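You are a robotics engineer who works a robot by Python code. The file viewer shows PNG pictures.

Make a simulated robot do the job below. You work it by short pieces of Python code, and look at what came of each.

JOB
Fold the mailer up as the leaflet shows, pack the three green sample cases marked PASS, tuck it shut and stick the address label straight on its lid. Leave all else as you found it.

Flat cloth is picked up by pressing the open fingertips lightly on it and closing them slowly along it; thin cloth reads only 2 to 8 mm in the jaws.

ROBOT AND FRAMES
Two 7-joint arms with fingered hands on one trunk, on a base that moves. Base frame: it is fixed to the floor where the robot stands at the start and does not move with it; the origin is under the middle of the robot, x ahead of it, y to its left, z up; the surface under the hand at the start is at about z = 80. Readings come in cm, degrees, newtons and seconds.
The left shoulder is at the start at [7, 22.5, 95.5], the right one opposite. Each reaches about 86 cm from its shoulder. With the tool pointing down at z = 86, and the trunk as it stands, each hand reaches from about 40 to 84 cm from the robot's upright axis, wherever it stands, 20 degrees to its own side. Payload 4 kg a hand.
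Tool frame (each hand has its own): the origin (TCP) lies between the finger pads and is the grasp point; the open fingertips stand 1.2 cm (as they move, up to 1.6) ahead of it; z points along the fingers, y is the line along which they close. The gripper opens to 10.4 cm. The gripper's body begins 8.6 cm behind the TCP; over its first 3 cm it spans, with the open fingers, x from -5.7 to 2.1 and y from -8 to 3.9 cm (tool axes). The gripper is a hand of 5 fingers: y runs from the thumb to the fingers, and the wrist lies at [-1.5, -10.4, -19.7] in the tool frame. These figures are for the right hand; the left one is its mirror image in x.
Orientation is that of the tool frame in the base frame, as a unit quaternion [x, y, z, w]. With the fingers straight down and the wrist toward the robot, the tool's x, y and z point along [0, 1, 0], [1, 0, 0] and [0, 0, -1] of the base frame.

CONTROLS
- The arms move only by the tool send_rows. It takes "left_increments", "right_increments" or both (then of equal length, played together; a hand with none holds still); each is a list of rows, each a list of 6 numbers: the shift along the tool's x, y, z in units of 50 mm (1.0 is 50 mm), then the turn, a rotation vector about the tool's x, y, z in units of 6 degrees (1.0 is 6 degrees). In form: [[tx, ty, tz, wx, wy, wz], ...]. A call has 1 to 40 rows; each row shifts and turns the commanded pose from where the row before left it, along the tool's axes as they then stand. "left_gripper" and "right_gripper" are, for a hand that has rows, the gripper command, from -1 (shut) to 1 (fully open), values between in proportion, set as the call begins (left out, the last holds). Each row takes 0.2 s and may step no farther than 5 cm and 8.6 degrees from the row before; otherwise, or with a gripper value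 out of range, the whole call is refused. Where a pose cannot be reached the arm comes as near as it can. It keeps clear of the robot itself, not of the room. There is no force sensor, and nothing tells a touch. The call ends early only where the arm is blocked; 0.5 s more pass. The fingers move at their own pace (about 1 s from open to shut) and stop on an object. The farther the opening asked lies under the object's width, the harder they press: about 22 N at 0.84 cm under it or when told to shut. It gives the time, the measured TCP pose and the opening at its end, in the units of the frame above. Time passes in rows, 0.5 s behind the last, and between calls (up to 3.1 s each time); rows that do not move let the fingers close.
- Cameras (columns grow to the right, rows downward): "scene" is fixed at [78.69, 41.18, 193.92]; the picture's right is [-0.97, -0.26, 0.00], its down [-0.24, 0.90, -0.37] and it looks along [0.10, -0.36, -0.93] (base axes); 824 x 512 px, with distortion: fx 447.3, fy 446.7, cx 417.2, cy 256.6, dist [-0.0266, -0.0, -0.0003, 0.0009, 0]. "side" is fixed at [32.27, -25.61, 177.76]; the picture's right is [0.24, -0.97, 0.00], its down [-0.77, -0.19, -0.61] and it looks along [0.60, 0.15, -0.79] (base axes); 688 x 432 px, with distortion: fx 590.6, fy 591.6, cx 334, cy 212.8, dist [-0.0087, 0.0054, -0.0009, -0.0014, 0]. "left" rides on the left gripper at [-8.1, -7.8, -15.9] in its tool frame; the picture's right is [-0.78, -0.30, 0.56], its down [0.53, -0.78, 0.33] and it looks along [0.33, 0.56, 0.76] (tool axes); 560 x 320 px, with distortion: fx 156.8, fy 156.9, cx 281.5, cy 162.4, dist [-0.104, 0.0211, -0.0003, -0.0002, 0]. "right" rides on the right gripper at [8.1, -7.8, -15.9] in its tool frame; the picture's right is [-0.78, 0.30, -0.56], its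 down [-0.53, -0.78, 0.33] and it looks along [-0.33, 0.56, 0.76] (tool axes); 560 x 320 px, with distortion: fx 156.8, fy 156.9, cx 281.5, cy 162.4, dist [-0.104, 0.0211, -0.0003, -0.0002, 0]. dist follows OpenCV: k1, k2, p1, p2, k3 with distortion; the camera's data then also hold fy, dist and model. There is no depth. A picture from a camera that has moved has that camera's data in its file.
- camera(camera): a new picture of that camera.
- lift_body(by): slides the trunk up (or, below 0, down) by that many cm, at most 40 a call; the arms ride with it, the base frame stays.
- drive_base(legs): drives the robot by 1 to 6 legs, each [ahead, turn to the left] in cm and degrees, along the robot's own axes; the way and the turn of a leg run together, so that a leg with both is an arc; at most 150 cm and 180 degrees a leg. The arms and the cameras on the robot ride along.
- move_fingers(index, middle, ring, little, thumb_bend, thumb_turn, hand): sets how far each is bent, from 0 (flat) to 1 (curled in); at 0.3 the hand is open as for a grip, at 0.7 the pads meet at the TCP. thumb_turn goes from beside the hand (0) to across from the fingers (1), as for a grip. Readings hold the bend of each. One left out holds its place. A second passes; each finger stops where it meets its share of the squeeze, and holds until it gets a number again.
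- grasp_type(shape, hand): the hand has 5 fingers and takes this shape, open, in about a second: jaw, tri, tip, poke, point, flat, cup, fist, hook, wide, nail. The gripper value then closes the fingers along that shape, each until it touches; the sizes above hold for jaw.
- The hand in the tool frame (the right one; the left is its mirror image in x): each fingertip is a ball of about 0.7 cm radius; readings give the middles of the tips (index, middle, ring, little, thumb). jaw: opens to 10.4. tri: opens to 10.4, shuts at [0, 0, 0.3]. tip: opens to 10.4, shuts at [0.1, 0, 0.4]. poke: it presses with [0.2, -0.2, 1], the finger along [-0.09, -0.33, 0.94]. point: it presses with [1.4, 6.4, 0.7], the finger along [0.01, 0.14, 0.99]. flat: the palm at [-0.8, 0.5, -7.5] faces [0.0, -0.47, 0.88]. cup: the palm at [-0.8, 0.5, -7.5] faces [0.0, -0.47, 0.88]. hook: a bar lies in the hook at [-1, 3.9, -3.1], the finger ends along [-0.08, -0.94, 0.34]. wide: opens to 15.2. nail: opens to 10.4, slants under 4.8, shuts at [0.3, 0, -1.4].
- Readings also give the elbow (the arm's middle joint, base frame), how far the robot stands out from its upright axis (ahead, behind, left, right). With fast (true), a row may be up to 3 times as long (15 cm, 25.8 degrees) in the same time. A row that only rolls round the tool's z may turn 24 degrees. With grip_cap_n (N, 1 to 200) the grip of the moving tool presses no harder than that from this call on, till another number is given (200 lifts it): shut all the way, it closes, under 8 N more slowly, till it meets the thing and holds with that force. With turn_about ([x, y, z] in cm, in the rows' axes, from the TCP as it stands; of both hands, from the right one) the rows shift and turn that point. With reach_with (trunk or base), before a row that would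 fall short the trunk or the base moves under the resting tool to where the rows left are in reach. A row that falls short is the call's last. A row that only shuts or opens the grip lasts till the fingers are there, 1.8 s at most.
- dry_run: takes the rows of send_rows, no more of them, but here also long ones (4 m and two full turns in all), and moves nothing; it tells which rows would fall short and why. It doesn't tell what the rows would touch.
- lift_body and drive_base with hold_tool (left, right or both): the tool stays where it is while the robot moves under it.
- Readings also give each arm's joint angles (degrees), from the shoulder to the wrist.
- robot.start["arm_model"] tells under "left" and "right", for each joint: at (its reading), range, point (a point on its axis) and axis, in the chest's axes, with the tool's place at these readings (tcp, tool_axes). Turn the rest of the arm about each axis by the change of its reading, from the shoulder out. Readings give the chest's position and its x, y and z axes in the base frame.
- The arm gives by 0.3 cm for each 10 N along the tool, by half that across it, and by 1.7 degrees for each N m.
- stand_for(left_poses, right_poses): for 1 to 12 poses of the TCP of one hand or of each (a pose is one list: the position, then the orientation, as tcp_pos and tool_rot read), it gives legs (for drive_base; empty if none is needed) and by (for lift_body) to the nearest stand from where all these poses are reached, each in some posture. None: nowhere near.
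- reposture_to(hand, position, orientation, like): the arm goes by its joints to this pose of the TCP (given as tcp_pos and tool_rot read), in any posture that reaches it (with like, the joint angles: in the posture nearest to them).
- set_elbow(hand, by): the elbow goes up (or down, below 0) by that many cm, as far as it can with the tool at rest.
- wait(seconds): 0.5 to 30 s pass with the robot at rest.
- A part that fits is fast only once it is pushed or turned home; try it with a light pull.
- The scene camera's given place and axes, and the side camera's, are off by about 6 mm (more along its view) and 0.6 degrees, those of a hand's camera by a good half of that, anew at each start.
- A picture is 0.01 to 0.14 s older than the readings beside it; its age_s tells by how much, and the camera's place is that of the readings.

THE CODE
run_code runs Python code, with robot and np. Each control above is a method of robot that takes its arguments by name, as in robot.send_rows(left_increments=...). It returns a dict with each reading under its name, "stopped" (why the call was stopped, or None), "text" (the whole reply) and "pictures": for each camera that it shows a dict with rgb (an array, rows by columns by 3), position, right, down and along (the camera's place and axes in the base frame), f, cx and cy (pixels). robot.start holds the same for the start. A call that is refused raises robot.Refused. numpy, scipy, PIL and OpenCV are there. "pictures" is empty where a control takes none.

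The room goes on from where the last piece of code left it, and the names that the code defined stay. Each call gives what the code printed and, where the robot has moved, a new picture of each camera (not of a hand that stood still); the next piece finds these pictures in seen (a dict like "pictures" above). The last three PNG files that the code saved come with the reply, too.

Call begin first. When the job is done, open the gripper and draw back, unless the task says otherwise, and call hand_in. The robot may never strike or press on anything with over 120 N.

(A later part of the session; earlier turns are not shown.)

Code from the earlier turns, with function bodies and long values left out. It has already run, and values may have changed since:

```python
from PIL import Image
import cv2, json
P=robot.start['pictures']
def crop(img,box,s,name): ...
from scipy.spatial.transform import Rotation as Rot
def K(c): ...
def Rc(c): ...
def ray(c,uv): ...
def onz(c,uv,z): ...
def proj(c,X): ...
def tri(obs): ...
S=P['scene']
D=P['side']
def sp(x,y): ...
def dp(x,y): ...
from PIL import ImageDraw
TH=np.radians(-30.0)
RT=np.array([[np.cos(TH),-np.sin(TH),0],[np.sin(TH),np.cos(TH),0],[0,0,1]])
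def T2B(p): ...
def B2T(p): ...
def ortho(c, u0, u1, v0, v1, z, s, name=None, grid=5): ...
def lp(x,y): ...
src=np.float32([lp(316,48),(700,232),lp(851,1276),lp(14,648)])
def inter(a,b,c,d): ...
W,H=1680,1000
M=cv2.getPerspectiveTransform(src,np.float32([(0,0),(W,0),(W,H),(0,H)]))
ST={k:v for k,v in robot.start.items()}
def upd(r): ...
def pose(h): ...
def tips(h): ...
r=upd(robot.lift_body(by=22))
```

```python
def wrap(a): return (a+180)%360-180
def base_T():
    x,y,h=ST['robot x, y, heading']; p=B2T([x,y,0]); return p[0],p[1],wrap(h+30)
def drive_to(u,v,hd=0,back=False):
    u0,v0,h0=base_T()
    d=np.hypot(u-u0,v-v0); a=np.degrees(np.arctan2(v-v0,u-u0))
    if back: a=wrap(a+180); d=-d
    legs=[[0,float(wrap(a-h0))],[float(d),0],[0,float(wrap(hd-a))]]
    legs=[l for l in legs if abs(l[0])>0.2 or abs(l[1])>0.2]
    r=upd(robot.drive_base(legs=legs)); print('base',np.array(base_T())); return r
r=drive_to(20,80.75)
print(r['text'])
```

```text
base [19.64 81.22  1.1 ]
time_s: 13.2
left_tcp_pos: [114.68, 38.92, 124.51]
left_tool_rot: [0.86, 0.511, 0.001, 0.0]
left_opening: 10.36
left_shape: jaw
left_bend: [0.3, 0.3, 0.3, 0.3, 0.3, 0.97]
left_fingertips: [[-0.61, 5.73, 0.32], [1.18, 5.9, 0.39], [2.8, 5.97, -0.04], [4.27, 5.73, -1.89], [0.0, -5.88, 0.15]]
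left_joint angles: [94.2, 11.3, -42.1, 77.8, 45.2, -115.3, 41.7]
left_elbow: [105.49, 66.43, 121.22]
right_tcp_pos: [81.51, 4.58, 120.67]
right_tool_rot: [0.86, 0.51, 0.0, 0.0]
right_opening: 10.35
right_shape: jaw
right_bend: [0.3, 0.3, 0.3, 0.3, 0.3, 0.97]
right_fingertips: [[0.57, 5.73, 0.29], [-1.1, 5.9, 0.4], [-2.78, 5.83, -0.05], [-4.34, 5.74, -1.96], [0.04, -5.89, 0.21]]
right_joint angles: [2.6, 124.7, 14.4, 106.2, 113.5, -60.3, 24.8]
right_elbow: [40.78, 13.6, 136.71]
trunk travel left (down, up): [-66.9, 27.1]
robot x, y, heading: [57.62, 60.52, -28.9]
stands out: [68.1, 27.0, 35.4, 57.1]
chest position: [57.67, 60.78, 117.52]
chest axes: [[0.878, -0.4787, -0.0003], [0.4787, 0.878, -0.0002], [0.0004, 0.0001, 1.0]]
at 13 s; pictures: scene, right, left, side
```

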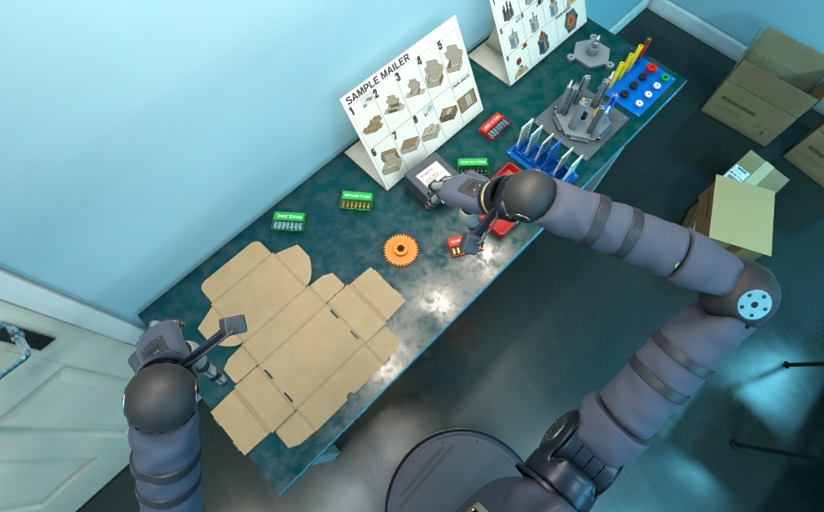

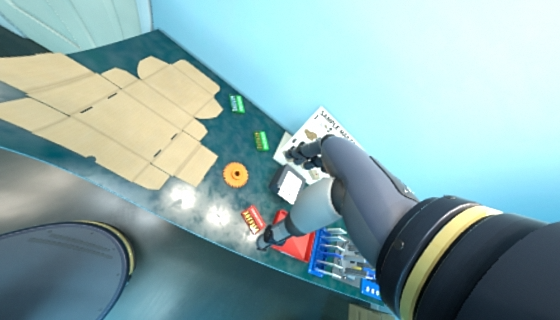

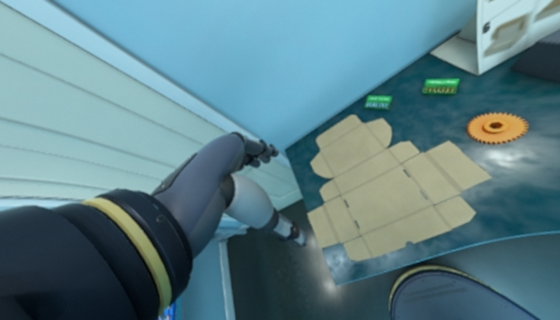

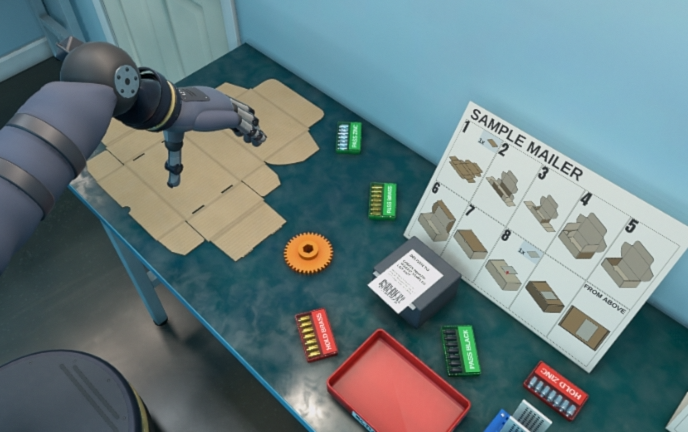

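```python
from scipy.optimize import least_squares
AM=robot.start['arm_model']
def rotm(ax,a):
    ax=np.array(ax,float); ax=ax/np.linalg.norm(ax); x,y,z=ax
    Kx=np.array([[0,-z,y],[z,0,-x],[-y,x,0]]); return np.eye(3)+np.sin(a)*Kx+(1-np.cos(a))*Kx@Kx
def fk_chest(h,q):
    m=AM[h]; R=np.eye(3); t=np.zeros(3); pts=[]
    for i in range(7):
        p=np.array(m['point'][i]); pts.append(R@p+t)
        Ri=rotm(m['axis'][i],np.radians(q[i]-m['at'][i]))
        t=t+R@(p-Ri@p); R=R@Ri
    return R@np.array(m['tcp'])+t, R@np.array(m['tool_axes']).T, np.array(pts)
def chest():
    return B2T(ST['chest position']), RT.T@np.array(ST['chest axes']).T
def fk(h,q,ch=None):
    c,Rc_=ch or chest(); p,R,pts=fk_chest(h,q)
    return c+Rc_@p,Rc_@R,c+pts@Rc_.T
for h in('left','right'):
    p,R,pts=fk(h,ST[h+'_joint angles']); print(p,pose(h)[0]); print(R.round(3)); print(pose(h)[1].round(3)); print(pts)
def ik(h,p,R,q0,ch=None,w=0.02):
    rg=np.array(AM[h]['range']); mid=rg.mean(1); half=(rg[:,1]-rg[:,0])/2
    def f(q):
        pp,RR,_=fk(h,q,ch)
        return np.r_[pp-p,20*Rot.from_matrix(R.T@RR).as_rotvec(),w*10*((q-mid)/half)**3]
    s=least_squares(f,np.clip(q0,rg[:,0]+1,rg[:,1]-1),bounds=(rg[:,0],rg[:,1]),x_scale=30)
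    return s.x,np.linalg.norm(s.fun[:6])
def ik_all(h,p,R,ch=None,n=12):
    rg=np.array(AM[h]['range']); out=[]; rs=np.random.RandomState(0)
    for i in range(n):
        q,e=ik(h,p,R,rg[:,0]+(rg[:,1]-rg[:,0])*rs.uniform(.15,.85,7),ch)
        if e<0.2 and not any(np.abs(q-o).max()<15 for o in out): out.append(q)
    return out
R0=np.array([[0,1,0],[1,0,0],[0,0,-1.]])
def Rz(a): return rotm([0,0,1],np.radians(a))
def Ry(a): return rotm([0,1,0],np.radians(a))
def Rx(a): return rotm([1,0,0],np.radians(a))
for h,v,yaw in(('left',92,-30),('right',68,30)):
  for z in (83,100):
    for q in ik_all(h,np.array([78,v,z]),Rz(yaw)@R0): print(h,z,q.round(),fk(h,q)[2][3])
```

```text
[ 79.83  91.15 124.68] [ 79.86  91.05 124.51]
[[-0.03  1.    0.  ]
 [ 1.    0.03 -0.  ]
 [-0.    0.   -1.  ]]
[[-0.03  1.    0.  ]
 [ 1.    0.03  0.  ]
 [ 0.    0.   -1.  ]]
[[ 26.15  97.15 117.52]
 [ 25.98 104.15 117.51]
 [ 35.62 106.33 118.22]
 [ 58.27 110.1  121.38]
 [ 63.08 104.91 128.62]
 [ 69.33  92.39 144.38]
 [ 72.64  92.47 140.  ]]
[ 68.21  44.68 120.78] [ 68.3   44.72 120.67]
[[-0.03  1.    0.  ]
 [ 1.    0.03  0.  ]
 [ 0.    0.   -1.  ]]
[[-0.02  1.    0.  ]
 [ 1.    0.02  0.  ]
 [ 0.    0.   -1.  ]]
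[[ 26.91  66.16 117.53]
 [ 27.08  59.16 117.53]
 [ 27.03  51.02 123.16]
 [ 28.81  32.36 136.81]
 [ 38.45  34.72 138.82]
 [ 57.8   42.9  140.49]
 [ 61.11  42.98 136.1 ]]
left 83 [ 56.  35. -68.  94.  47. -59.  26.] [ 49.3  121.95 102.28]
left 83 [  29.    7.  -19.   94. -157.   82.  172.] [ 43.22 108.04  89.58]
left 83 [  81.   36. -104.   94. -125.   41. -136.] [ 52.95 122.67 112.77]
left 100 [ 84.  39. -78. 100.  68. -67.  32.] [ 52.38 123.91 115.16]
left 100 [  45.   -1.  -11.  100. -160.  108.  172.] [ 50.78 103.82  95.66]
left 100 [  97.   39.  -96.  100. -105.   56. -144.] [ 52.13 124.11 120.78]
left 100 [ -62.  147.   56.  100.  -93.   38. -140.] [ 51.31 121.36 129.98]
right 83 [ 53.  42. -65.  98.  49. -57.  24.] [ 48.53  38.75 102.83]
right 83 [  25.   11.  -13.   98. -155.   83.  169.] [42.93 53.71 89.04]
right 83 [  80.   45. -102.   98. -125.   41. -139.] [ 52.03  38.   112.77]
right 100 [ 82.  47. -76. 104.  70. -66.  29.] [ 51.36  36.88 114.9 ]
right 100 [  96.   48.  -94.  104. -105.   57. -147.] [ 51.13  36.6  119.91]
right 100 [ -56.  141.   47.  104.  -91.   34. -143.] [ 50.35  40.12 131.27]
at 13 s; pictures: none, as the robot has not moved
```

```python
CMD={}
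def quatB(R): return [float(x) for x in Rot.from_matrix(RT@R).as_quat()]
QN={'left':np.array([70,38,-72,97,58,-63,29.]),'right':np.array([70,38,-72,97,58,-63,29.])}
def repost(h,p,R,like=None):
    p=np.array(p,float)
    if like is None: like,e=ik(h,p,R,QN[h]); 
    r=upd(robot.reposture_to(hand=h,position=[float(x) for x in T2B(p)],orientation=quatB(R),like=[float(x) for x in like]))
    CMD[h]=(p,R); print(h,pose(h)[0],ST[h+'_joint angles']); return r
repost('left',[72,98,108],Rz(-30)@R0)
r=repost('right',[72,62,108],Rz(30)@R0)
print(r['text'])
```

```text
left [ 72.09  98.08 107.97] [97.9, 52.3, -80.0, 112.0, 82.0, -71.1, 31.0]
right [ 72.02  62.14 107.9 ] [92.4, 60.4, -73.8, 114.3, 82.3, -72.8, 27.0]
time_s: 18.8
left_tcp_pos: [111.44, 48.94, 107.97]
left_tool_rot: [0.966, 0.26, 0.003, -0.001]
left_opening: 10.36
left_shape: jaw
left_bend: [0.3, 0.3, 0.3, 0.3, 0.3, 0.97]
left_fingertips: [[-0.61, 5.73, 0.32], [1.18, 5.9, 0.39], [2.8, 5.97, -0.04], [4.27, 5.73, -1.89], [0.0, -5.88, 0.15]]
left_joint angles: [96.4, 52.3, -79.1, 112.3, 81.1, -71.3, 31.1]
left_elbow: [105.48, 88.53, 120.66]
right_tcp_pos: [93.44, 17.8, 107.9]
right_tool_rot: [0.708, 0.706, 0.0, 0.0]
right_opening: 10.35
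right_shape: jaw
right_bend: [0.3, 0.3, 0.3, 0.3, 0.3, 0.97]
right_fingertips: [[0.57, 5.73, 0.29], [-1.1, 5.9, 0.4], [-2.78, 5.83, -0.05], [-4.34, 5.74, -1.96], [0.04, -5.89, 0.21]]
right_joint angles: [92.4, 60.4, -73.8, 114.3, 82.3, -72.8, 27.0]
right_elbow: [55.55, 4.66, 118.84]
trunk travel left (down, up): [-66.9, 27.1]
robot x, y, heading: [57.62, 60.52, -28.9]
stands out: [60.9, 27.0, 54.5, 57.5]
chest position: [57.72, 60.72, 117.51]
chest axes: [[0.8782, -0.4782, 0.0], [0.4782, 0.8782, 0.0001], [-0.0001, -0.0001, 1.0]]
at 19 s; pictures: scene, right, left, side
```

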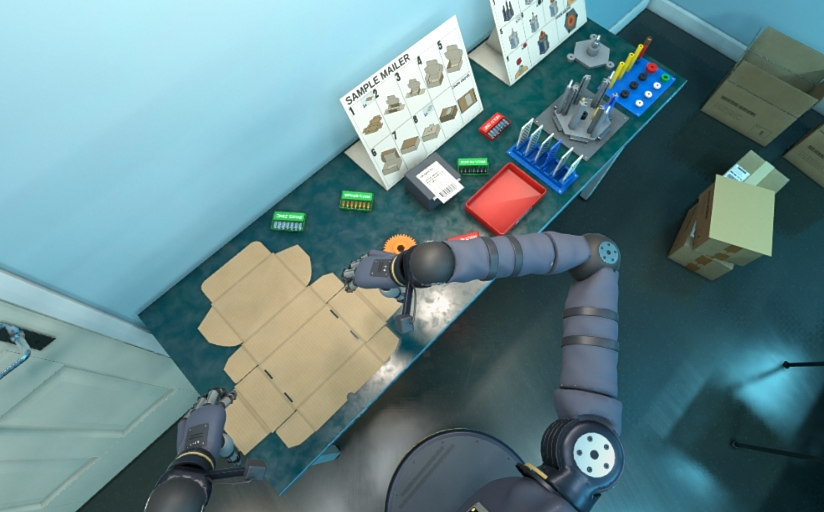

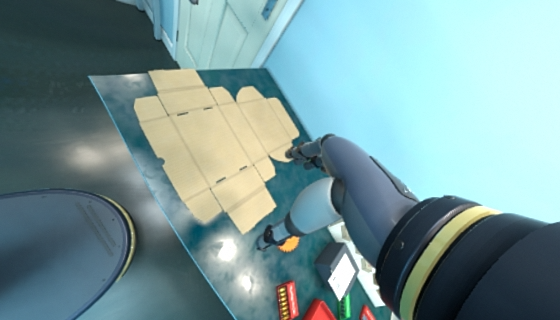

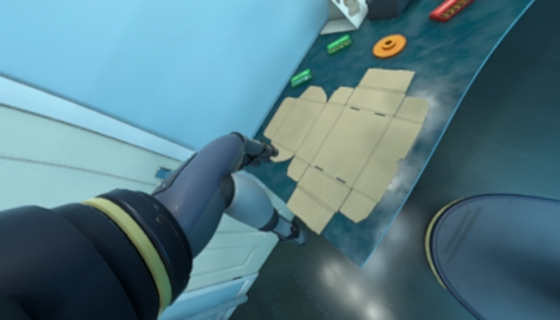

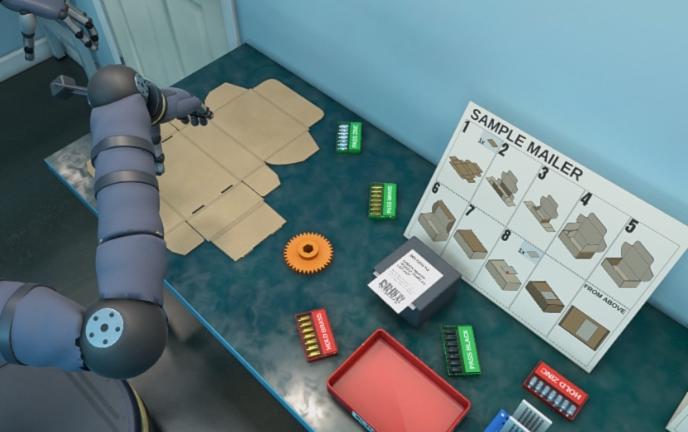

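```python
def interp(p0,R0_,p1,R1,n):
    rv=Rot.from_matrix(R0_.T@R1).as_rotvec()
    return [(p0+(p1-p0)*i/n, R0_@Rot.from_rotvec(rv*i/n).as_matrix()) for i in range(1,n+1)]
def nsteps(p0,Ra,p1,Rb,step,ang):
    return max(1,int(np.ceil(max(np.linalg.norm(p1-p0)/step,np.degrees(Rot.from_matrix(Ra.T@Rb).magnitude())/ang)-1e-6)))
def torows(start,seq):
    rows=[];p,R=start
    for p1,R1 in seq:
        rows.append([float(x) for x in np.r_[R.T@(p1-p)/5,np.degrees(Rot.from_matrix(R.T@R1).as_rotvec())/6]]); p,R=p1,R1
    return rows
def fixwp(h,w,prev):
    if isinstance(w,tuple) and len(w)==2:
        return (np.array(w[0],float) if w[0] is not None else prev[0], w[1] if w[1] is not None else prev[1])
    return (np.array(w,float),prev[1])
def plan(left=None,right=None,step=3,ang=6,start=None):
    W={h:w for h,w in(('left',left),('right',right)) if w is not None}
    n=max(len(w) for w in W.values()); seq={h:[] for h in W}; cur={h:(start or CMD)[h] for h in W}
    for i in range(n):
        nxt={h:(fixwp(h,W[h][i],cur[h]) if i<len(W[h]) else cur[h]) for h in W}
        k=max(nsteps(*cur[h],*nxt[h],step,ang) for h in W)
        for h in W: seq[h]+=interp(*cur[h],*nxt[h],k)
        cur=nxt
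    return seq
def go(left=None,right=None,step=3,ang=6,quiet=False,**kw):
    seq=plan(left,right,step,ang); n=len(next(iter(seq.values())))
    for i in range(0,n,40):
        a={h+'_increments':torows(CMD[h],seq[h][i:i+40]) for h in seq}
        r=upd(robot.send_rows(**a,**kw))
        for h in seq: CMD[h]=seq[h][min(i+40,n)-1]
        if r.get('stopped'):
            print(r['text'][:600]); break
    if not quiet:
        for h in seq: rep(h)
    return r
def rep(h):
    p,R=pose(h); print(h,'at',p,'err',p-CMD[h][0],'rot',np.degrees(Rot.from_matrix(R@CMD[h][1].T).as_rotvec()),'open',ST[h+'_opening'])
def dry(left=None,right=None,step=4.5,ang=8):
    seq=plan(left,right,step,ang)
    r=robot.dry_run(**{h+'_increments':torows(CMD[h],seq[h][:40]) for h in seq}); print(r['text']); return r
def cam(n): 
    return robot.camera(camera=n)['pictures'][n]
def shape(h,s): return upd(robot.grasp_type(shape=s,hand=h))
def fing(h,**k): return upd(robot.move_fingers(hand=h,**k))
def grip(h,g,n=1,**kw):
    return upd(robot.send_rows(**{h+'_increments':[[0]*6]*n,h+'_gripper':g},**kw))
r=go(right=[([72,30,125],R0)])
print(r['text'])
```

```text
right at [ 72.25  30.12 125.06] err [0.25 0.12 0.06] rot [-0.06 -0.1   0.1 ] open 10.39
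time_s: 21.9
left_tcp_pos: [111.44, 48.94, 107.95]
left_tool_rot: [0.966, 0.26, 0.003, -0.001]
left_opening: 10.36
left_shape: jaw
left_bend: [0.3, 0.3, 0.3, 0.3, 0.3, 0.97]
left_fingertips: [[-0.61, 5.73, 0.32], [1.18, 5.9, 0.39], [2.8, 5.97, -0.04], [4.27, 5.73, -1.89], [0.0, -5.88, 0.15]]
left_joint angles: [96.2, 52.5, -79.2, 112.5, 80.8, -71.0, 31.2]
left_elbow: [105.43, 89.08, 120.43]
right_tcp_pos: [77.63, -10.04, 125.06]
right_tool_rot: [0.866, 0.501, 0.0, 0.001]
right_opening: 10.39
right_shape: jaw
right_bend: [0.3, 0.3, 0.3, 0.3, 0.3, 0.97]
right_fingertips: [[0.57, 5.73, 0.29], [-1.1, 5.9, 0.4], [-2.78, 5.83, -0.05], [-4.34, 5.74, -1.96], [0.04, -5.89, 0.21]]
right_joint angles: [108.7, 70.1, -61.8, 74.3, 80.3, -98.8, 2.9]
right_elbow: [49.05, 5.46, 122.61]
right joints allow a turn about the tool's z of: [110.0, -60.0]
trunk travel left (down, up): [-66.9, 27.1]
robot x, y, heading: [57.62, 60.52, -28.9]
stands out: [60.9, 27.0, 54.5, 59.8]
chest position: [57.75, 60.66, 117.79]
chest axes: [[0.8782, -0.4782, -0.0001], [0.4782, 0.8782, 0.0002], [0.0, -0.0002, 1.0]]
at 22 s; pictures: scene, right, side
```

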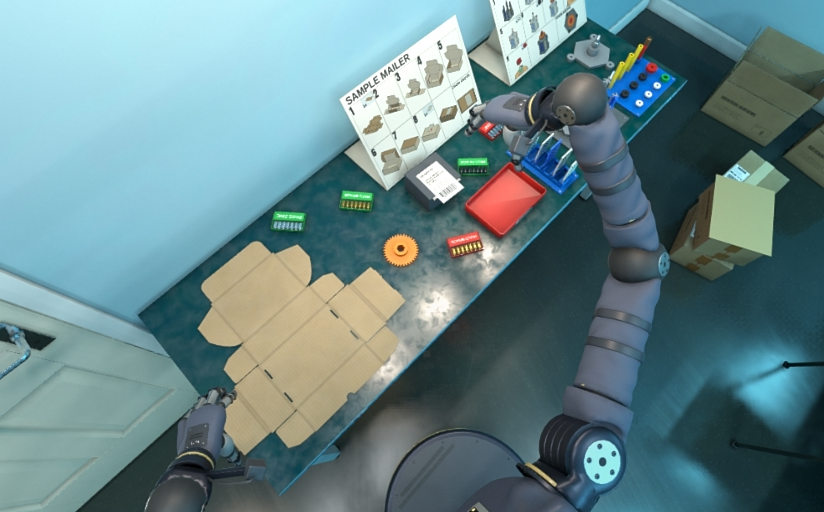

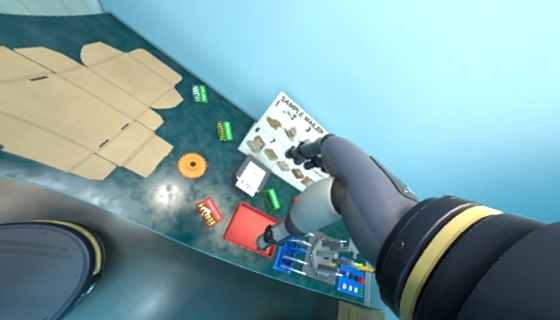

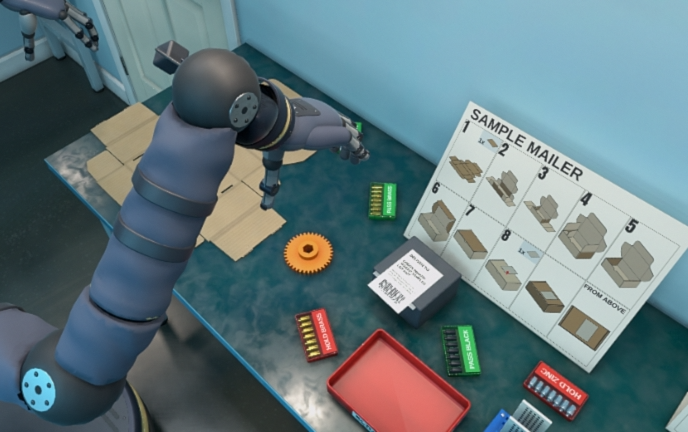

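```python
def unit(v): v=np.array(v,float); return v/np.linalg.norm(v)
def fromxf(x,f):
    x=unit(x); f=unit(np.array(f)-x*np.dot(f,x)); g=np.cross(f,x)
    return np.c_[x,.6*f+.8*g,.8*f-.6*g]
pv=np.array([72,34,132.]); Rv=fromxf(B2T(D['position'])-pv,[1,-.1,.3])
dry(right=[(pv,Rv)])
r=go(right=[(pv,Rv)])
def handpic(h='right',c=None,s=2.2,half=(115,95),off=[0,0,-5]):
    c=c or cam('side'); p,R=pose(h); uv=proj(c,T2B(p+R@np.array(off)))[0]
    im=Image.fromarray(c['rgb']).crop((int(uv[0]-half[0]),int(uv[1]-half[1]),int(uv[0]+half[0]),int(uv[1]+half[1])))
    return im.resize((int(im.width*s),int(im.height*s)),Image.LANCZOS)
def sheet(ims,cols,name,labels=None):
    w=max(i.width for i in ims);hh=max(i.height for i in ims); rows=(len(ims)+cols-1)//cols
    o=Image.new('RGB',(w*cols,hh*rows))
    for i,im in enumerate(ims):
        o.paste(im,((i%cols)*w,(i//cols)*hh))
        if labels: ImageDraw.Draw(o).text(((i%cols)*w+4,(i//cols)*hh+4),str(labels[i]),fill=(255,255,0))
    o.save(name)
ims=[];lab=[];SH={}
for s,gs in(('jaw',[None,-1]),('poke',[None]),('point',[None]),('flat',[None]),('hook',[None]),('nail',[None,-.3,-1]),('tip',[-1]),('wide',[None]),('tri',[-1])):
    shape('right',s)
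    for g in gs:
        if g is not None: grip('right',g,grip_cap_n=10)
        SH[(s,g)]=(ST['right_bend'],ST['right_fingertips'],ST['right_opening']); print(s,g,SH[(s,g)])
        ims.append(handpic(s=2)); lab.append((s,g))
sheet(ims,4,'a.png',lab)
```

```text
every row is in reach
right fingertips at the last pose, as now bent (base frame): [[80.1, -12.3, 131.3], [81.3, -11.9, 130.2], [82.2, -11.4, 128.7], [81.9, -10.7, 126.5], [78.6, -0.9, 133.6]]
right at [ 72.05  34.13 131.93] err [ 0.05  0.13 -0.07] rot [ 0.1   0.32 -0.06] open 10.39
jaw None ([0.3, 0.3, 0.3, 0.3, 0.3, 0.97], [[0.57, 5.73, 0.29], [-1.1, 5.9, 0.4], [-2.78, 5.83, -0.05], [-4.34, 5.74, -1.96], [0.04, -5.89, 0.21]], 10.39)
jaw -1 ([0.7, 0.71, 0.71, 0.71, 0.7, 1.0], [[0.6, 0.44, 0.37], [-1.02, 0.33, 0.48], [-2.67, 0.45, -0.04], [-4.36, 0.62, -1.18], [0.03, -0.7, 0.42]], 0.0)
poke None ([0.68, 0.91, 0.92, 0.93, 1.0, 0.94], [[0.24, 0.55, 0.5], [-0.87, -0.27, -4.52], [-2.46, -0.74, -4.99], [-3.83, -0.95, -5.72], [1.03, 0.25, -3.85]], 0.0)
point None ([0.26, 0.96, 0.97, 0.96, 0.99, 0.58], [[1.39, 6.62, -0.12], [-0.85, -0.82, -5.2], [-2.36, -1.04, -5.92], [-3.55, -0.99, -6.11], [1.87, 3.28, -2.66]], 0.0)
flat None ([0.02, 0.07, 0.09, 0.16, 0.33, 0.15], [[1.18, 9.54, -2.26], [-1.07, 9.65, -1.16], [-3.25, 8.81, -1.44], [-5.36, 6.76, -2.83], [4.24, 5.57, -4.71]], 9.61)
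hook None ([0.57, 0.49, 0.54, 0.61, 0.73, 0.1], [[0.77, 3.54, -1.62], [-1.0, 4.02, -0.99], [-2.85, 3.58, -1.42], [-4.79, 2.57, -2.97], [4.64, 5.09, -4.12]], 4.01)
nail None ([0.33, 0.9, 0.92, 0.93, 0.32, 0.94], [[0.03, 5.56, 0.36], [-0.98, -0.22, -4.3], [-2.49, -0.65, -5.04], [-3.69, -0.82, -5.69], [0.57, -5.37, 0.27]], 9.34)
nail -0.3 ([0.67, 0.93, 0.95, 0.96, 0.46, 1.0], [[0.15, 2.58, -1.32], [-0.9, -0.23, -4.67], [-2.53, -0.7, -5.53], [-3.61, -0.79, -6.24], [0.25, -2.54, -1.53]], 3.62)
nail -1 ([0.76, 0.93, 0.95, 0.96, 0.52, 1.0], [[0.55, 0.49, -1.32], [-0.9, -0.23, -4.67], [-2.53, -0.7, -5.53], [-3.61, -0.79, -6.24], [0.28, -0.65, -1.4]], 0.01)
tip -1 ([0.68, 0.93, 0.95, 0.96, 0.7, 1.0], [[0.1, 0.57, 0.4], [-0.89, -0.43, -4.76], [-2.55, -0.71, -5.61], [-3.67, -0.82, -6.14], [0.04, -0.7, 0.4]], 0.01)
wide None ([0.18, 0.18, 0.18, 0.15, 0.01, 1.0], [[0.58, 7.78, -0.94], [-1.05, 7.91, -1.16], [-2.79, 7.74, -1.11], [-4.63, 6.87, -2.9], [-0.09, -7.99, -1.2]], 14.63)
tri -1 ([0.71, 0.71, 0.95, 0.96, 0.7, 1.0], [[0.99, 0.29, 0.46], [-0.89, 0.25, 0.39], [-2.55, -0.72, -5.42], [-3.58, -0.81, -6.21], [-0.08, -0.71, 0.28]], 0.01)
at 55 s; pictures: scene, right, side, a.png
```

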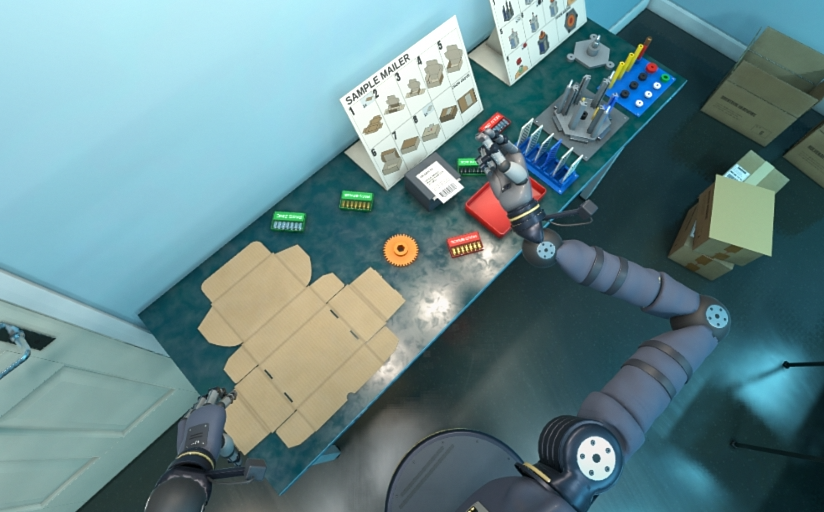

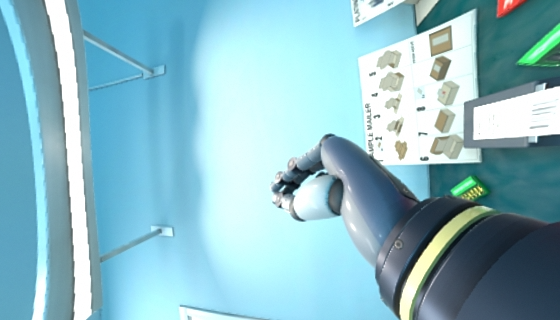

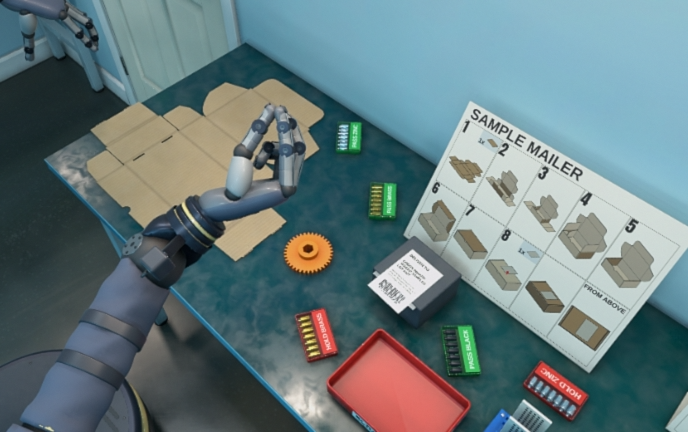

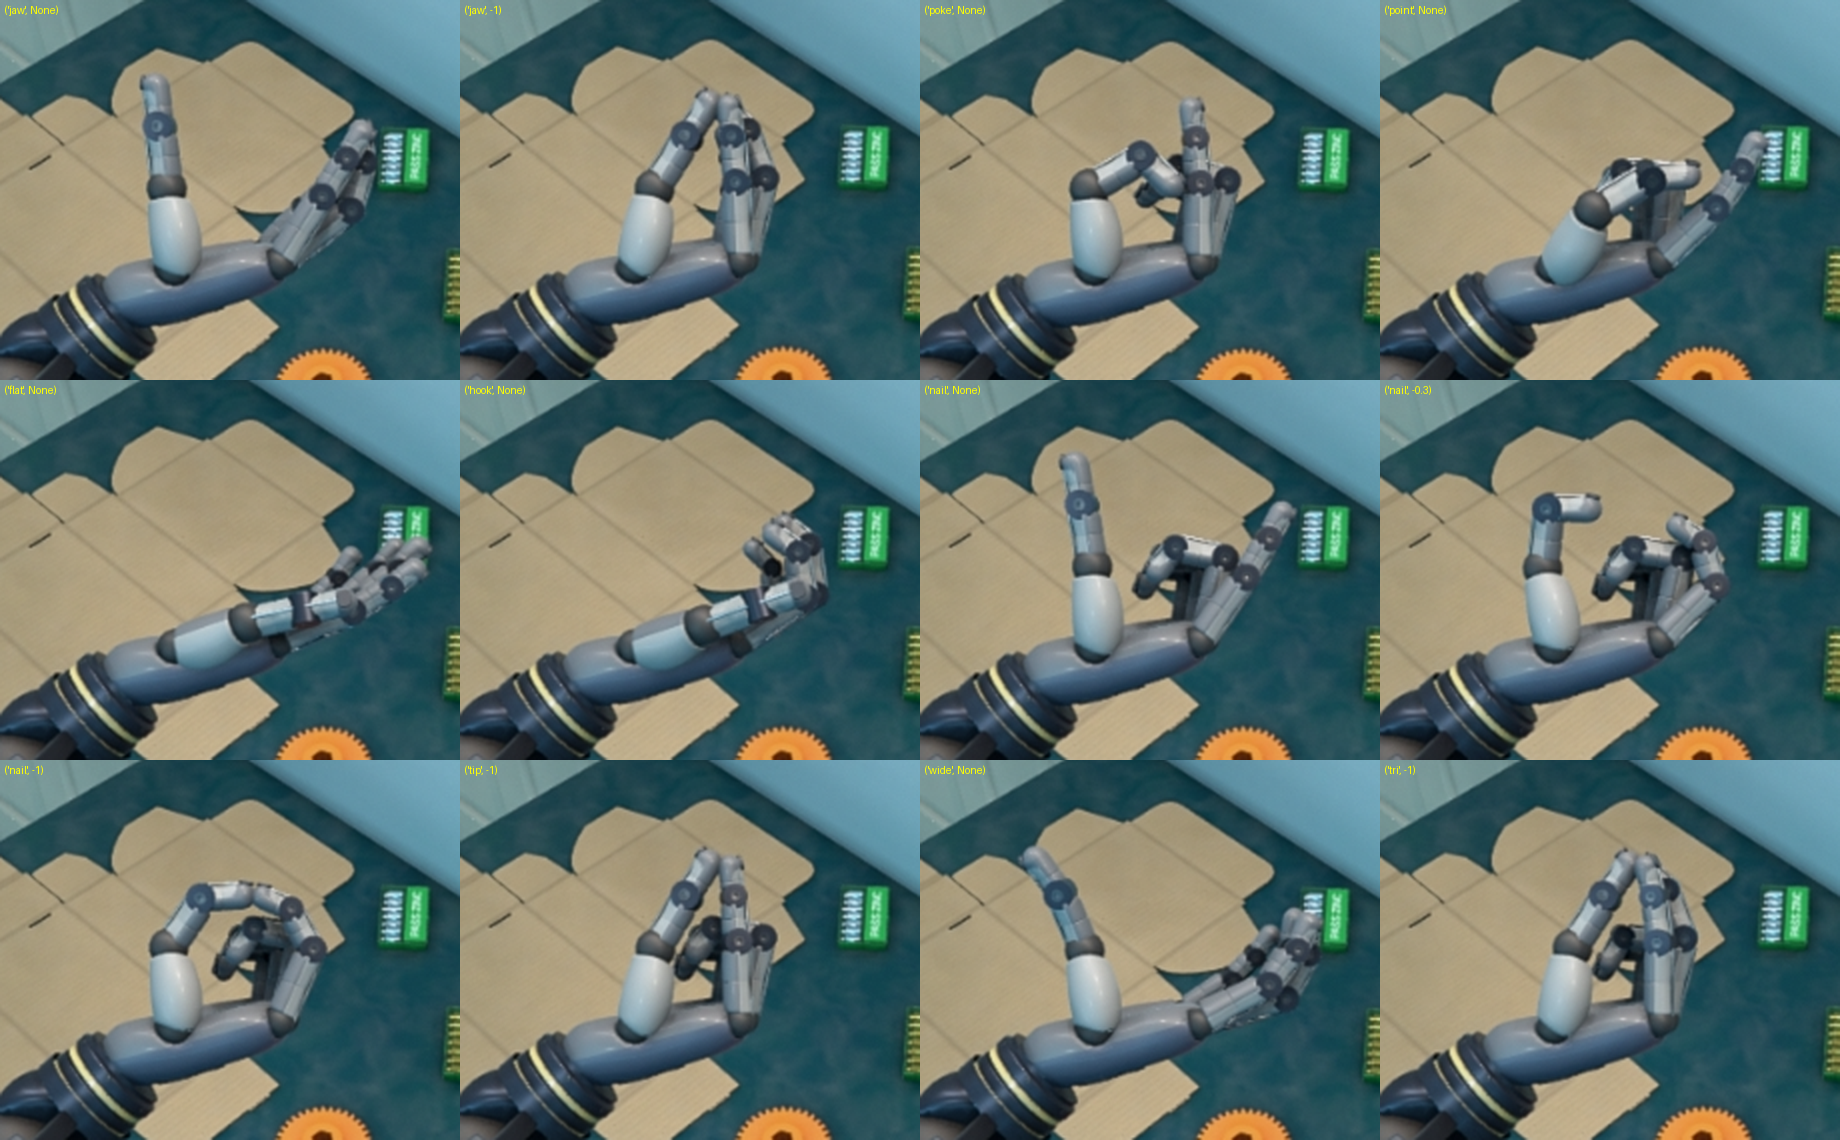

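```python
def planeview(c,o,ex,ey,x0,x1,y0,y1,s,grid=1,lab=2):
    W=int((x1-x0)*s);H=int((y1-y0)*s)
    xx=x0+(np.arange(W)+.5)/s; yy=y1-(np.arange(H)+.5)/s
    Y,X=np.meshgrid(yy,xx,indexing='ij')
    Pts=np.array(o)+X.reshape(-1,1)*np.array(ex)+Y.reshape(-1,1)*np.array(ey)
    px=proj(c,T2B(Pts)).astype(np.float32)
    I=Image.fromarray(cv2.remap(c['rgb'],px[:,0].reshape(H,W),px[:,1].reshape(H,W),cv2.INTER_LANCZOS4))
    if grid:
        d=ImageDraw.Draw(I,'RGBA')
        for x in np.arange(np.ceil(x0/grid)*grid,x1,grid):
            d.line([((x-x0)*s,0),((x-x0)*s,H)],fill=(255,0,0,50)); d.text(((x-x0)*s+2,H-12),'%g'%x,fill=(255,255,0))
        for y in np.arange(np.ceil(y0/grid)*grid,y1,grid):
            d.line([(0,(y1-y)*s),(W,(y1-y)*s)],fill=(255,0,0,50)); d.text((2,(y1-y)*s),'%g'%y,fill=(255,255,0))
    return I
def prof():
    c=cam('side'); p,R=pose('right'); I=planeview(c,p+.3*R[:,0],R[:,1],R[:,2],-12,11,-16,3,30,grid=2)
    d=ImageDraw.Draw(I)
    for i in(0,4):
        t=ST['right_fingertips'][i]; x=(t[1]+12)*30;y=(3-t[2])*30; d.ellipse([x-21,y-21,x+21,y+21],outline=(0,255,0))
    return I
ims=[]
shape('right','jaw'); ims.append(prof())
FM={}
for b in(0,.15,.3,.45,.6,.7,.8,.9,1):
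    fing('right',index=b,middle=b,ring=b,little=b,thumb_bend=0.1,thumb_turn=0.3); FM[b]=ST['right_fingertips']; print(b,ST['right_bend'],FM[b][:4])
    if b in(0,.8): ims.append(prof())
fing('right',index=.1,middle=.1,ring=.1,little=.1)
for tt in (1,.5,0):
  for b in(0,.3,.5,.7,1):
    fing('right',thumb_bend=b,thumb_turn=tt); print('thumb',b,tt,ST['right_fingertips'][4])
shape('right','poke'); ims.append(prof())
shape('right','nail'); grip('right',-.3); ims.append(prof())
shape('right','jaw'); grip('right',-.8); ims.append(prof())
sheet(ims,3,'a.png')
```

```text
0 [0.28, 0.17, 0.15, 0.24, 0.27, 0.87] [[0.82, 6.09, 0.21], [-1.08, 8.12, -0.37], [-3.12, 7.97, -0.84], [-4.79, 6.06, -2.19]]
0.15 [0.18, 0.15, 0.14, 0.15, 0.13, 0.75] [[0.78, 7.52, -0.51], [-1.15, 8.38, -0.32], [-2.94, 8.06, -0.87], [-4.82, 6.61, -2.58]]
0.3 [0.28, 0.27, 0.28, 0.31, 0.08, 0.64] [[0.61, 6.14, 0.26], [-1.11, 6.4, 0.4], [-2.65, 6.3, -0.02], [-4.31, 5.82, -2.08]]
0.45 [0.33, 0.43, 0.37, 0.43, 0.16, 0.52] [[0.69, 5.42, 0.44], [-0.98, 4.22, 0.46], [-2.84, 5.14, 0.25], [-4.3, 4.35, -1.31]]
0.6 [0.44, 0.56, 0.55, 0.47, 0.1, 0.44] [[0.63, 3.55, 0.81], [-1.01, 2.42, 0.43], [-2.78, 2.6, 0.14], [-4.74, 3.64, -1.03]]
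0.7 [0.59, 0.68, 0.68, 0.59, 0.09, 0.29] [[0.78, 1.31, 0.74], [-1.14, 1.05, 0.4], [-2.75, 0.9, -0.04], [-4.7, 1.93, -0.88]]
0.8 [0.59, 0.75, 0.76, 0.71, 0.09, 0.29] [[0.67, 1.46, 0.66], [-1.07, -0.49, -0.57], [-2.46, -0.68, -0.98], [-4.09, 0.57, -1.21]]
0.9 [0.62, 0.81, 0.82, 0.75, 0.09, 0.29] [[0.71, 0.92, 0.59], [-0.94, -1.57, -1.72], [-2.31, -1.89, -2.2], [-3.66, -0.35, -1.61]]
1 [0.64, 0.87, 0.88, 0.8, 0.08, 0.29] [[0.74, 0.81, 0.53], [-0.99, -2.11, -2.81], [-2.32, -2.43, -3.67], [-3.43, -1.42, -2.32]]
thumb 0 1 [6.68, -7.27, -2.64]
thumb 0.3 1 [3.71, -6.04, -0.37]
thumb 0.5 1 [0.65, -3.57, 0.46]
thumb 0.7 1 [-0.01, -0.6, 0.22]
thumb 1 1 [0.95, 2.71, -1.9]
thumb 0 0.5 [4.84, -0.23, -0.84]
thumb 0.3 0.5 [6.68, -3.41, -1.2]
thumb 0.5 0.5 [7.14, -4.41, -1.74]
thumb 0.7 0.5 [6.46, -2.44, -1.09]
thumb 1 0.5 [5.15, 1.15, -1.42]
thumb 0 0 [9.21, -0.88, -4.18]
thumb 0.3 0 [10.68, -3.24, -7.2]
thumb 0.5 0 [10.47, -1.49, -7.26]
thumb 0.7 0 [10.03, 0.68, -6.79]
thumb 1 0 [7.73, 3.27, -5.52]
at 97 s; pictures: scene, right, side
```

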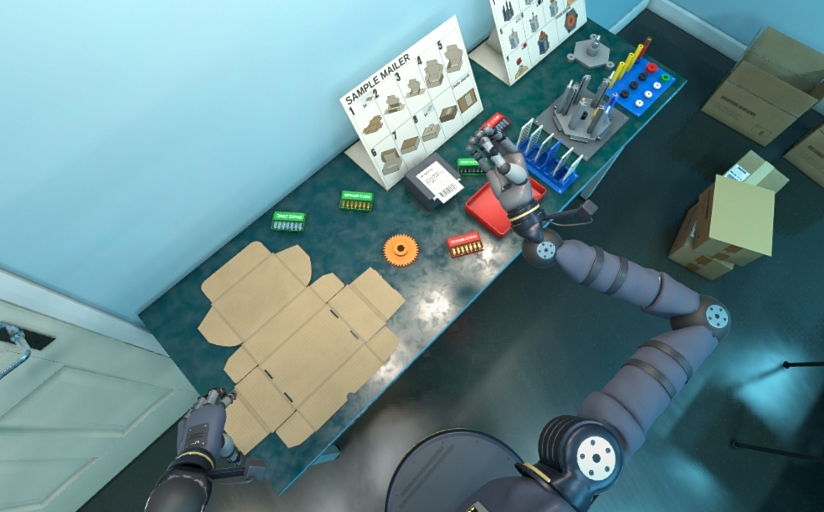

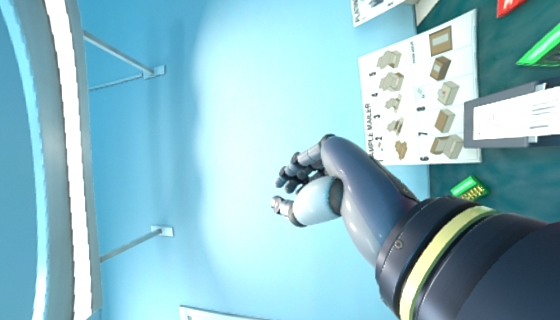

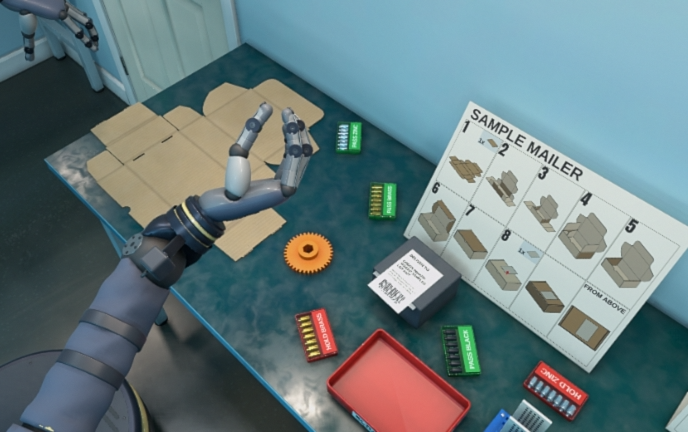

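View /workdir/runs/start0/a.png

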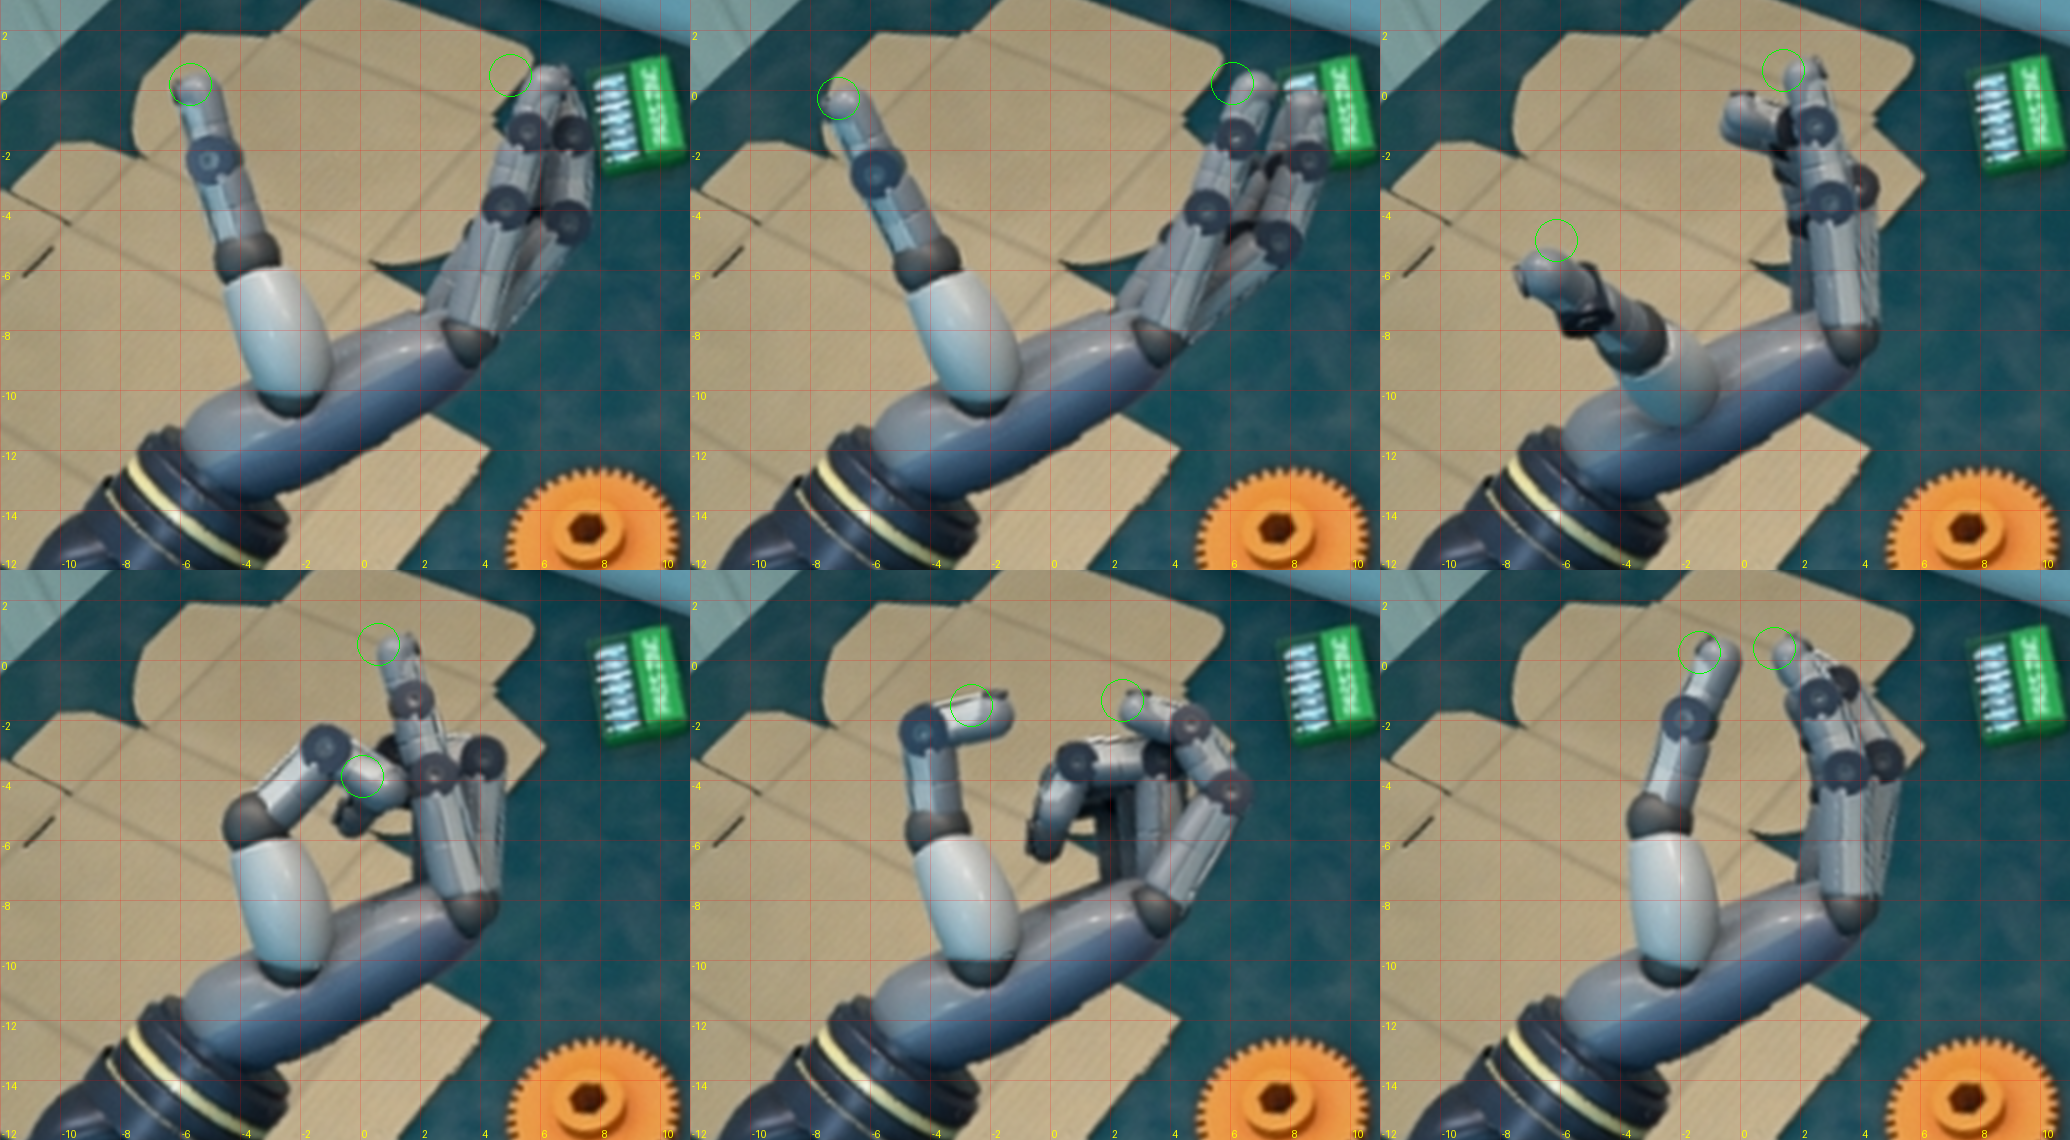

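```python
grip('right',1,grip_cap_n=200)
go(right=[([68,52,105],Rz(30)@R0)])
shape('right','poke')
go(right=[[66,52,83.5]])
print(tips('right')[0], ST['right_fingertips'][0])
for z in np.arange(82.2,80.3,-.2):
    go(right=[[66,52,z]],quiet=True); t=tips('right')[0]
    print(round(z,2),pose('right')[0],t,ST['right_fingertips'][0])
    if t[2]-(z-0.5)>0.25: break
go(right=[[66,52,86]])
```

```text
right at [ 67.91  52.11 105.04] err [-0.09  0.11  0.04] rot [ 0.03  0.11 -0.16] open 9.82
right at [65.84 52.03 83.41] err [-0.16  0.03 -0.09] rot [ 0.06  0.22 -0.24] open 0.01
[65.65 52.28 83.08] [0.31, -0.05, 0.33]
82.2 [65.8  52.15 82.28] [65.6  52.39 81.95] [0.31, -0.05, 0.33]
right at [65.89 51.94 86.1 ] err [-0.11 -0.06  0.1 ] rot [ 0.03  0.11 -0.24] open 0.01
at 113 s; pictures: scene, right, side
```

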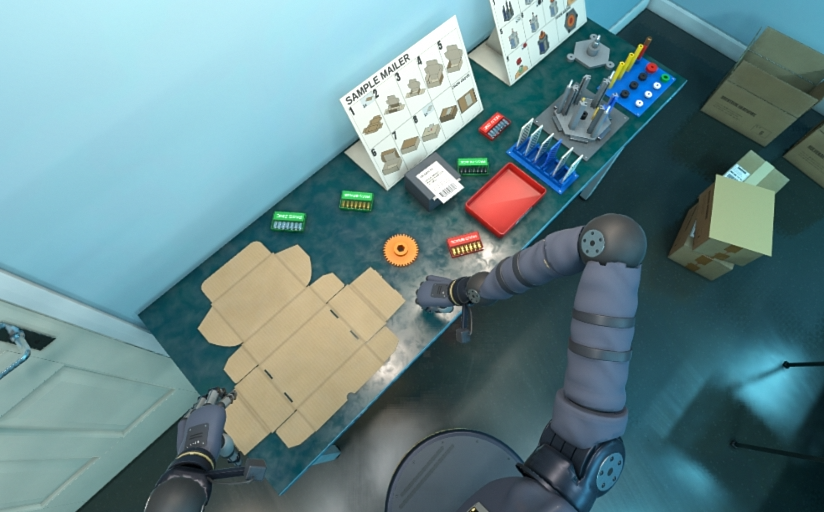

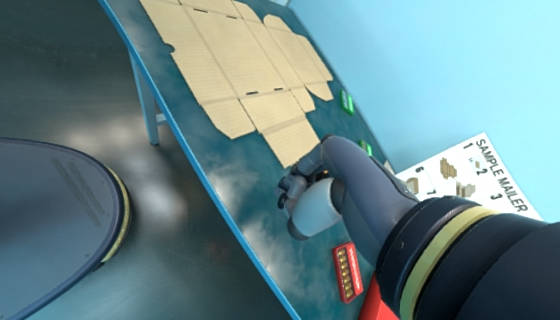

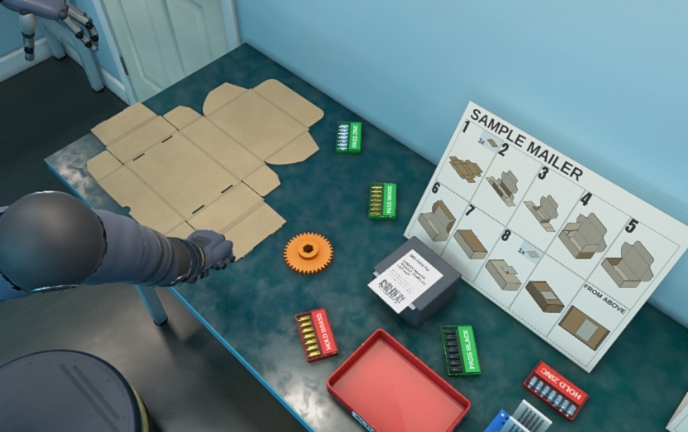

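```python
go(right=[[66,52,82.4]])
for z in np.arange(81.8,79.3,-.2):
    go(right=[[66,52,z]],quiet=True); t=tips('right')[0]
    print(round(z,2),pose('right')[0],t,ST['right_fingertips'][0])
    if t[2]-(z-0.33)>0.45: break
r=go(right=[[66,52,86]])
```

```text
right at [65.94 52.17 82.45] err [-0.06  0.17  0.05] rot [ 0.03  0.11 -0.24] open 0.01
81.8 [65.97 52.1  81.79] [65.77 52.35 81.46] [0.31, -0.05, 0.33]
81.6 [65.95 52.11 81.71] [65.75 52.35 81.38] [0.31, -0.05, 0.33]
81.4 [65.82 52.19 81.37] [65.62 52.44 81.04] [0.31, -0.05, 0.33]
81.2 [65.82 52.15 81.28] [65.63 52.39 80.95] [0.31, -0.05, 0.33]
81.0 [65.89 52.23 81.09] [65.68 52.39 80.85] [0.24, -0.11, 0.24]
80.8 [65.87 52.25 81.12] [65.82 52.42 80.8 ] [0.17, 0.04, 0.32]
80.6 [66.02 52.24 81.01] [65.91 52.36 80.79] [0.16, -0.04, 0.22]
right at [65.81 52.01 86.03] err [-0.19  0.01  0.03] rot [ 0.03  0.11 -0.24] open 0.01
at 119 s; pictures: scene, side
```

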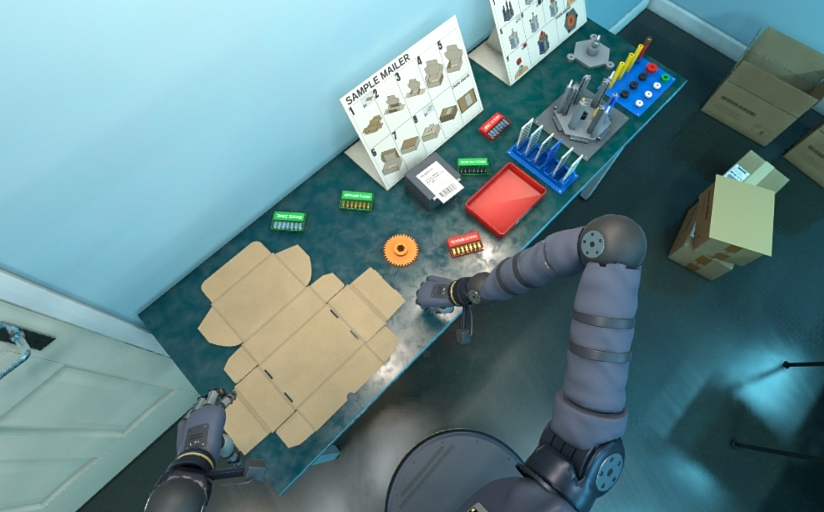

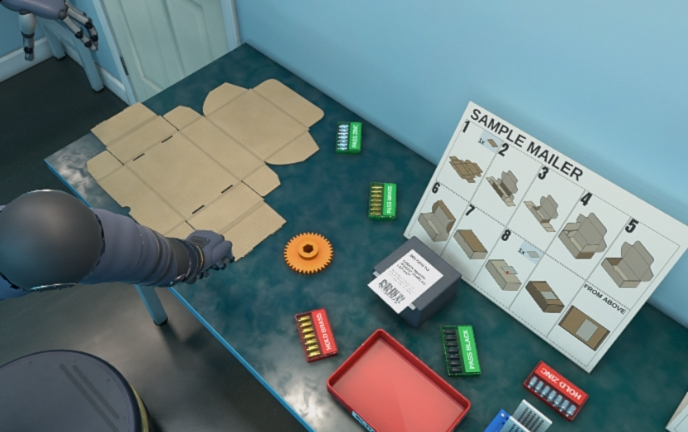

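```python
CAL=[]
def mir(p,R,vc=80.75):
    M=np.diag([1,-1,1.]); return np.array([p[0],2*vc-p[1],p[2]]), M@R@np.diag([-1,1,1.])
poses=[([70,62,90],Rz(30)@R0),([82,66,88],Rz(0)@R0),([78,70,98],Rz(60)@R0),([92,66,90],Rz(15)@R0),([72,68,88],Rz(20)@Ry(-20)@R0),([78,64,90],Rz(70)@R0)]
for p,R in poses:
    go(right=[(p,R)],quiet=True); c=cam('right'); CAL.append(('right',c,pose('right')))
go(right=[([66,50,105],Rz(30)@R0)])
shape('left','poke')
for p,R in poses:
    go(left=[mir(p,R)],quiet=True); c=cam('left'); CAL.append(('left',c,pose('left')))
go(left=[mir([62,52,105],Rz(30)@R0)])
sheet([ortho(c,60,118,50,112,80.2,7,grid=5) for h,c,_ in CAL],4,'a.png')
```

```text
right at [ 66.11  41.79 108.38] err [ 0.11 -8.21  3.38] rot [ 0.3  -0.2  23.99] open 0.01
left at [ 61.78 109.62 104.98] err [-0.22  0.12 -0.02] rot [-0.08 -0.41 -0.09] open 0.01
at 150 s; pictures: scene, right, left, side, a.png
```

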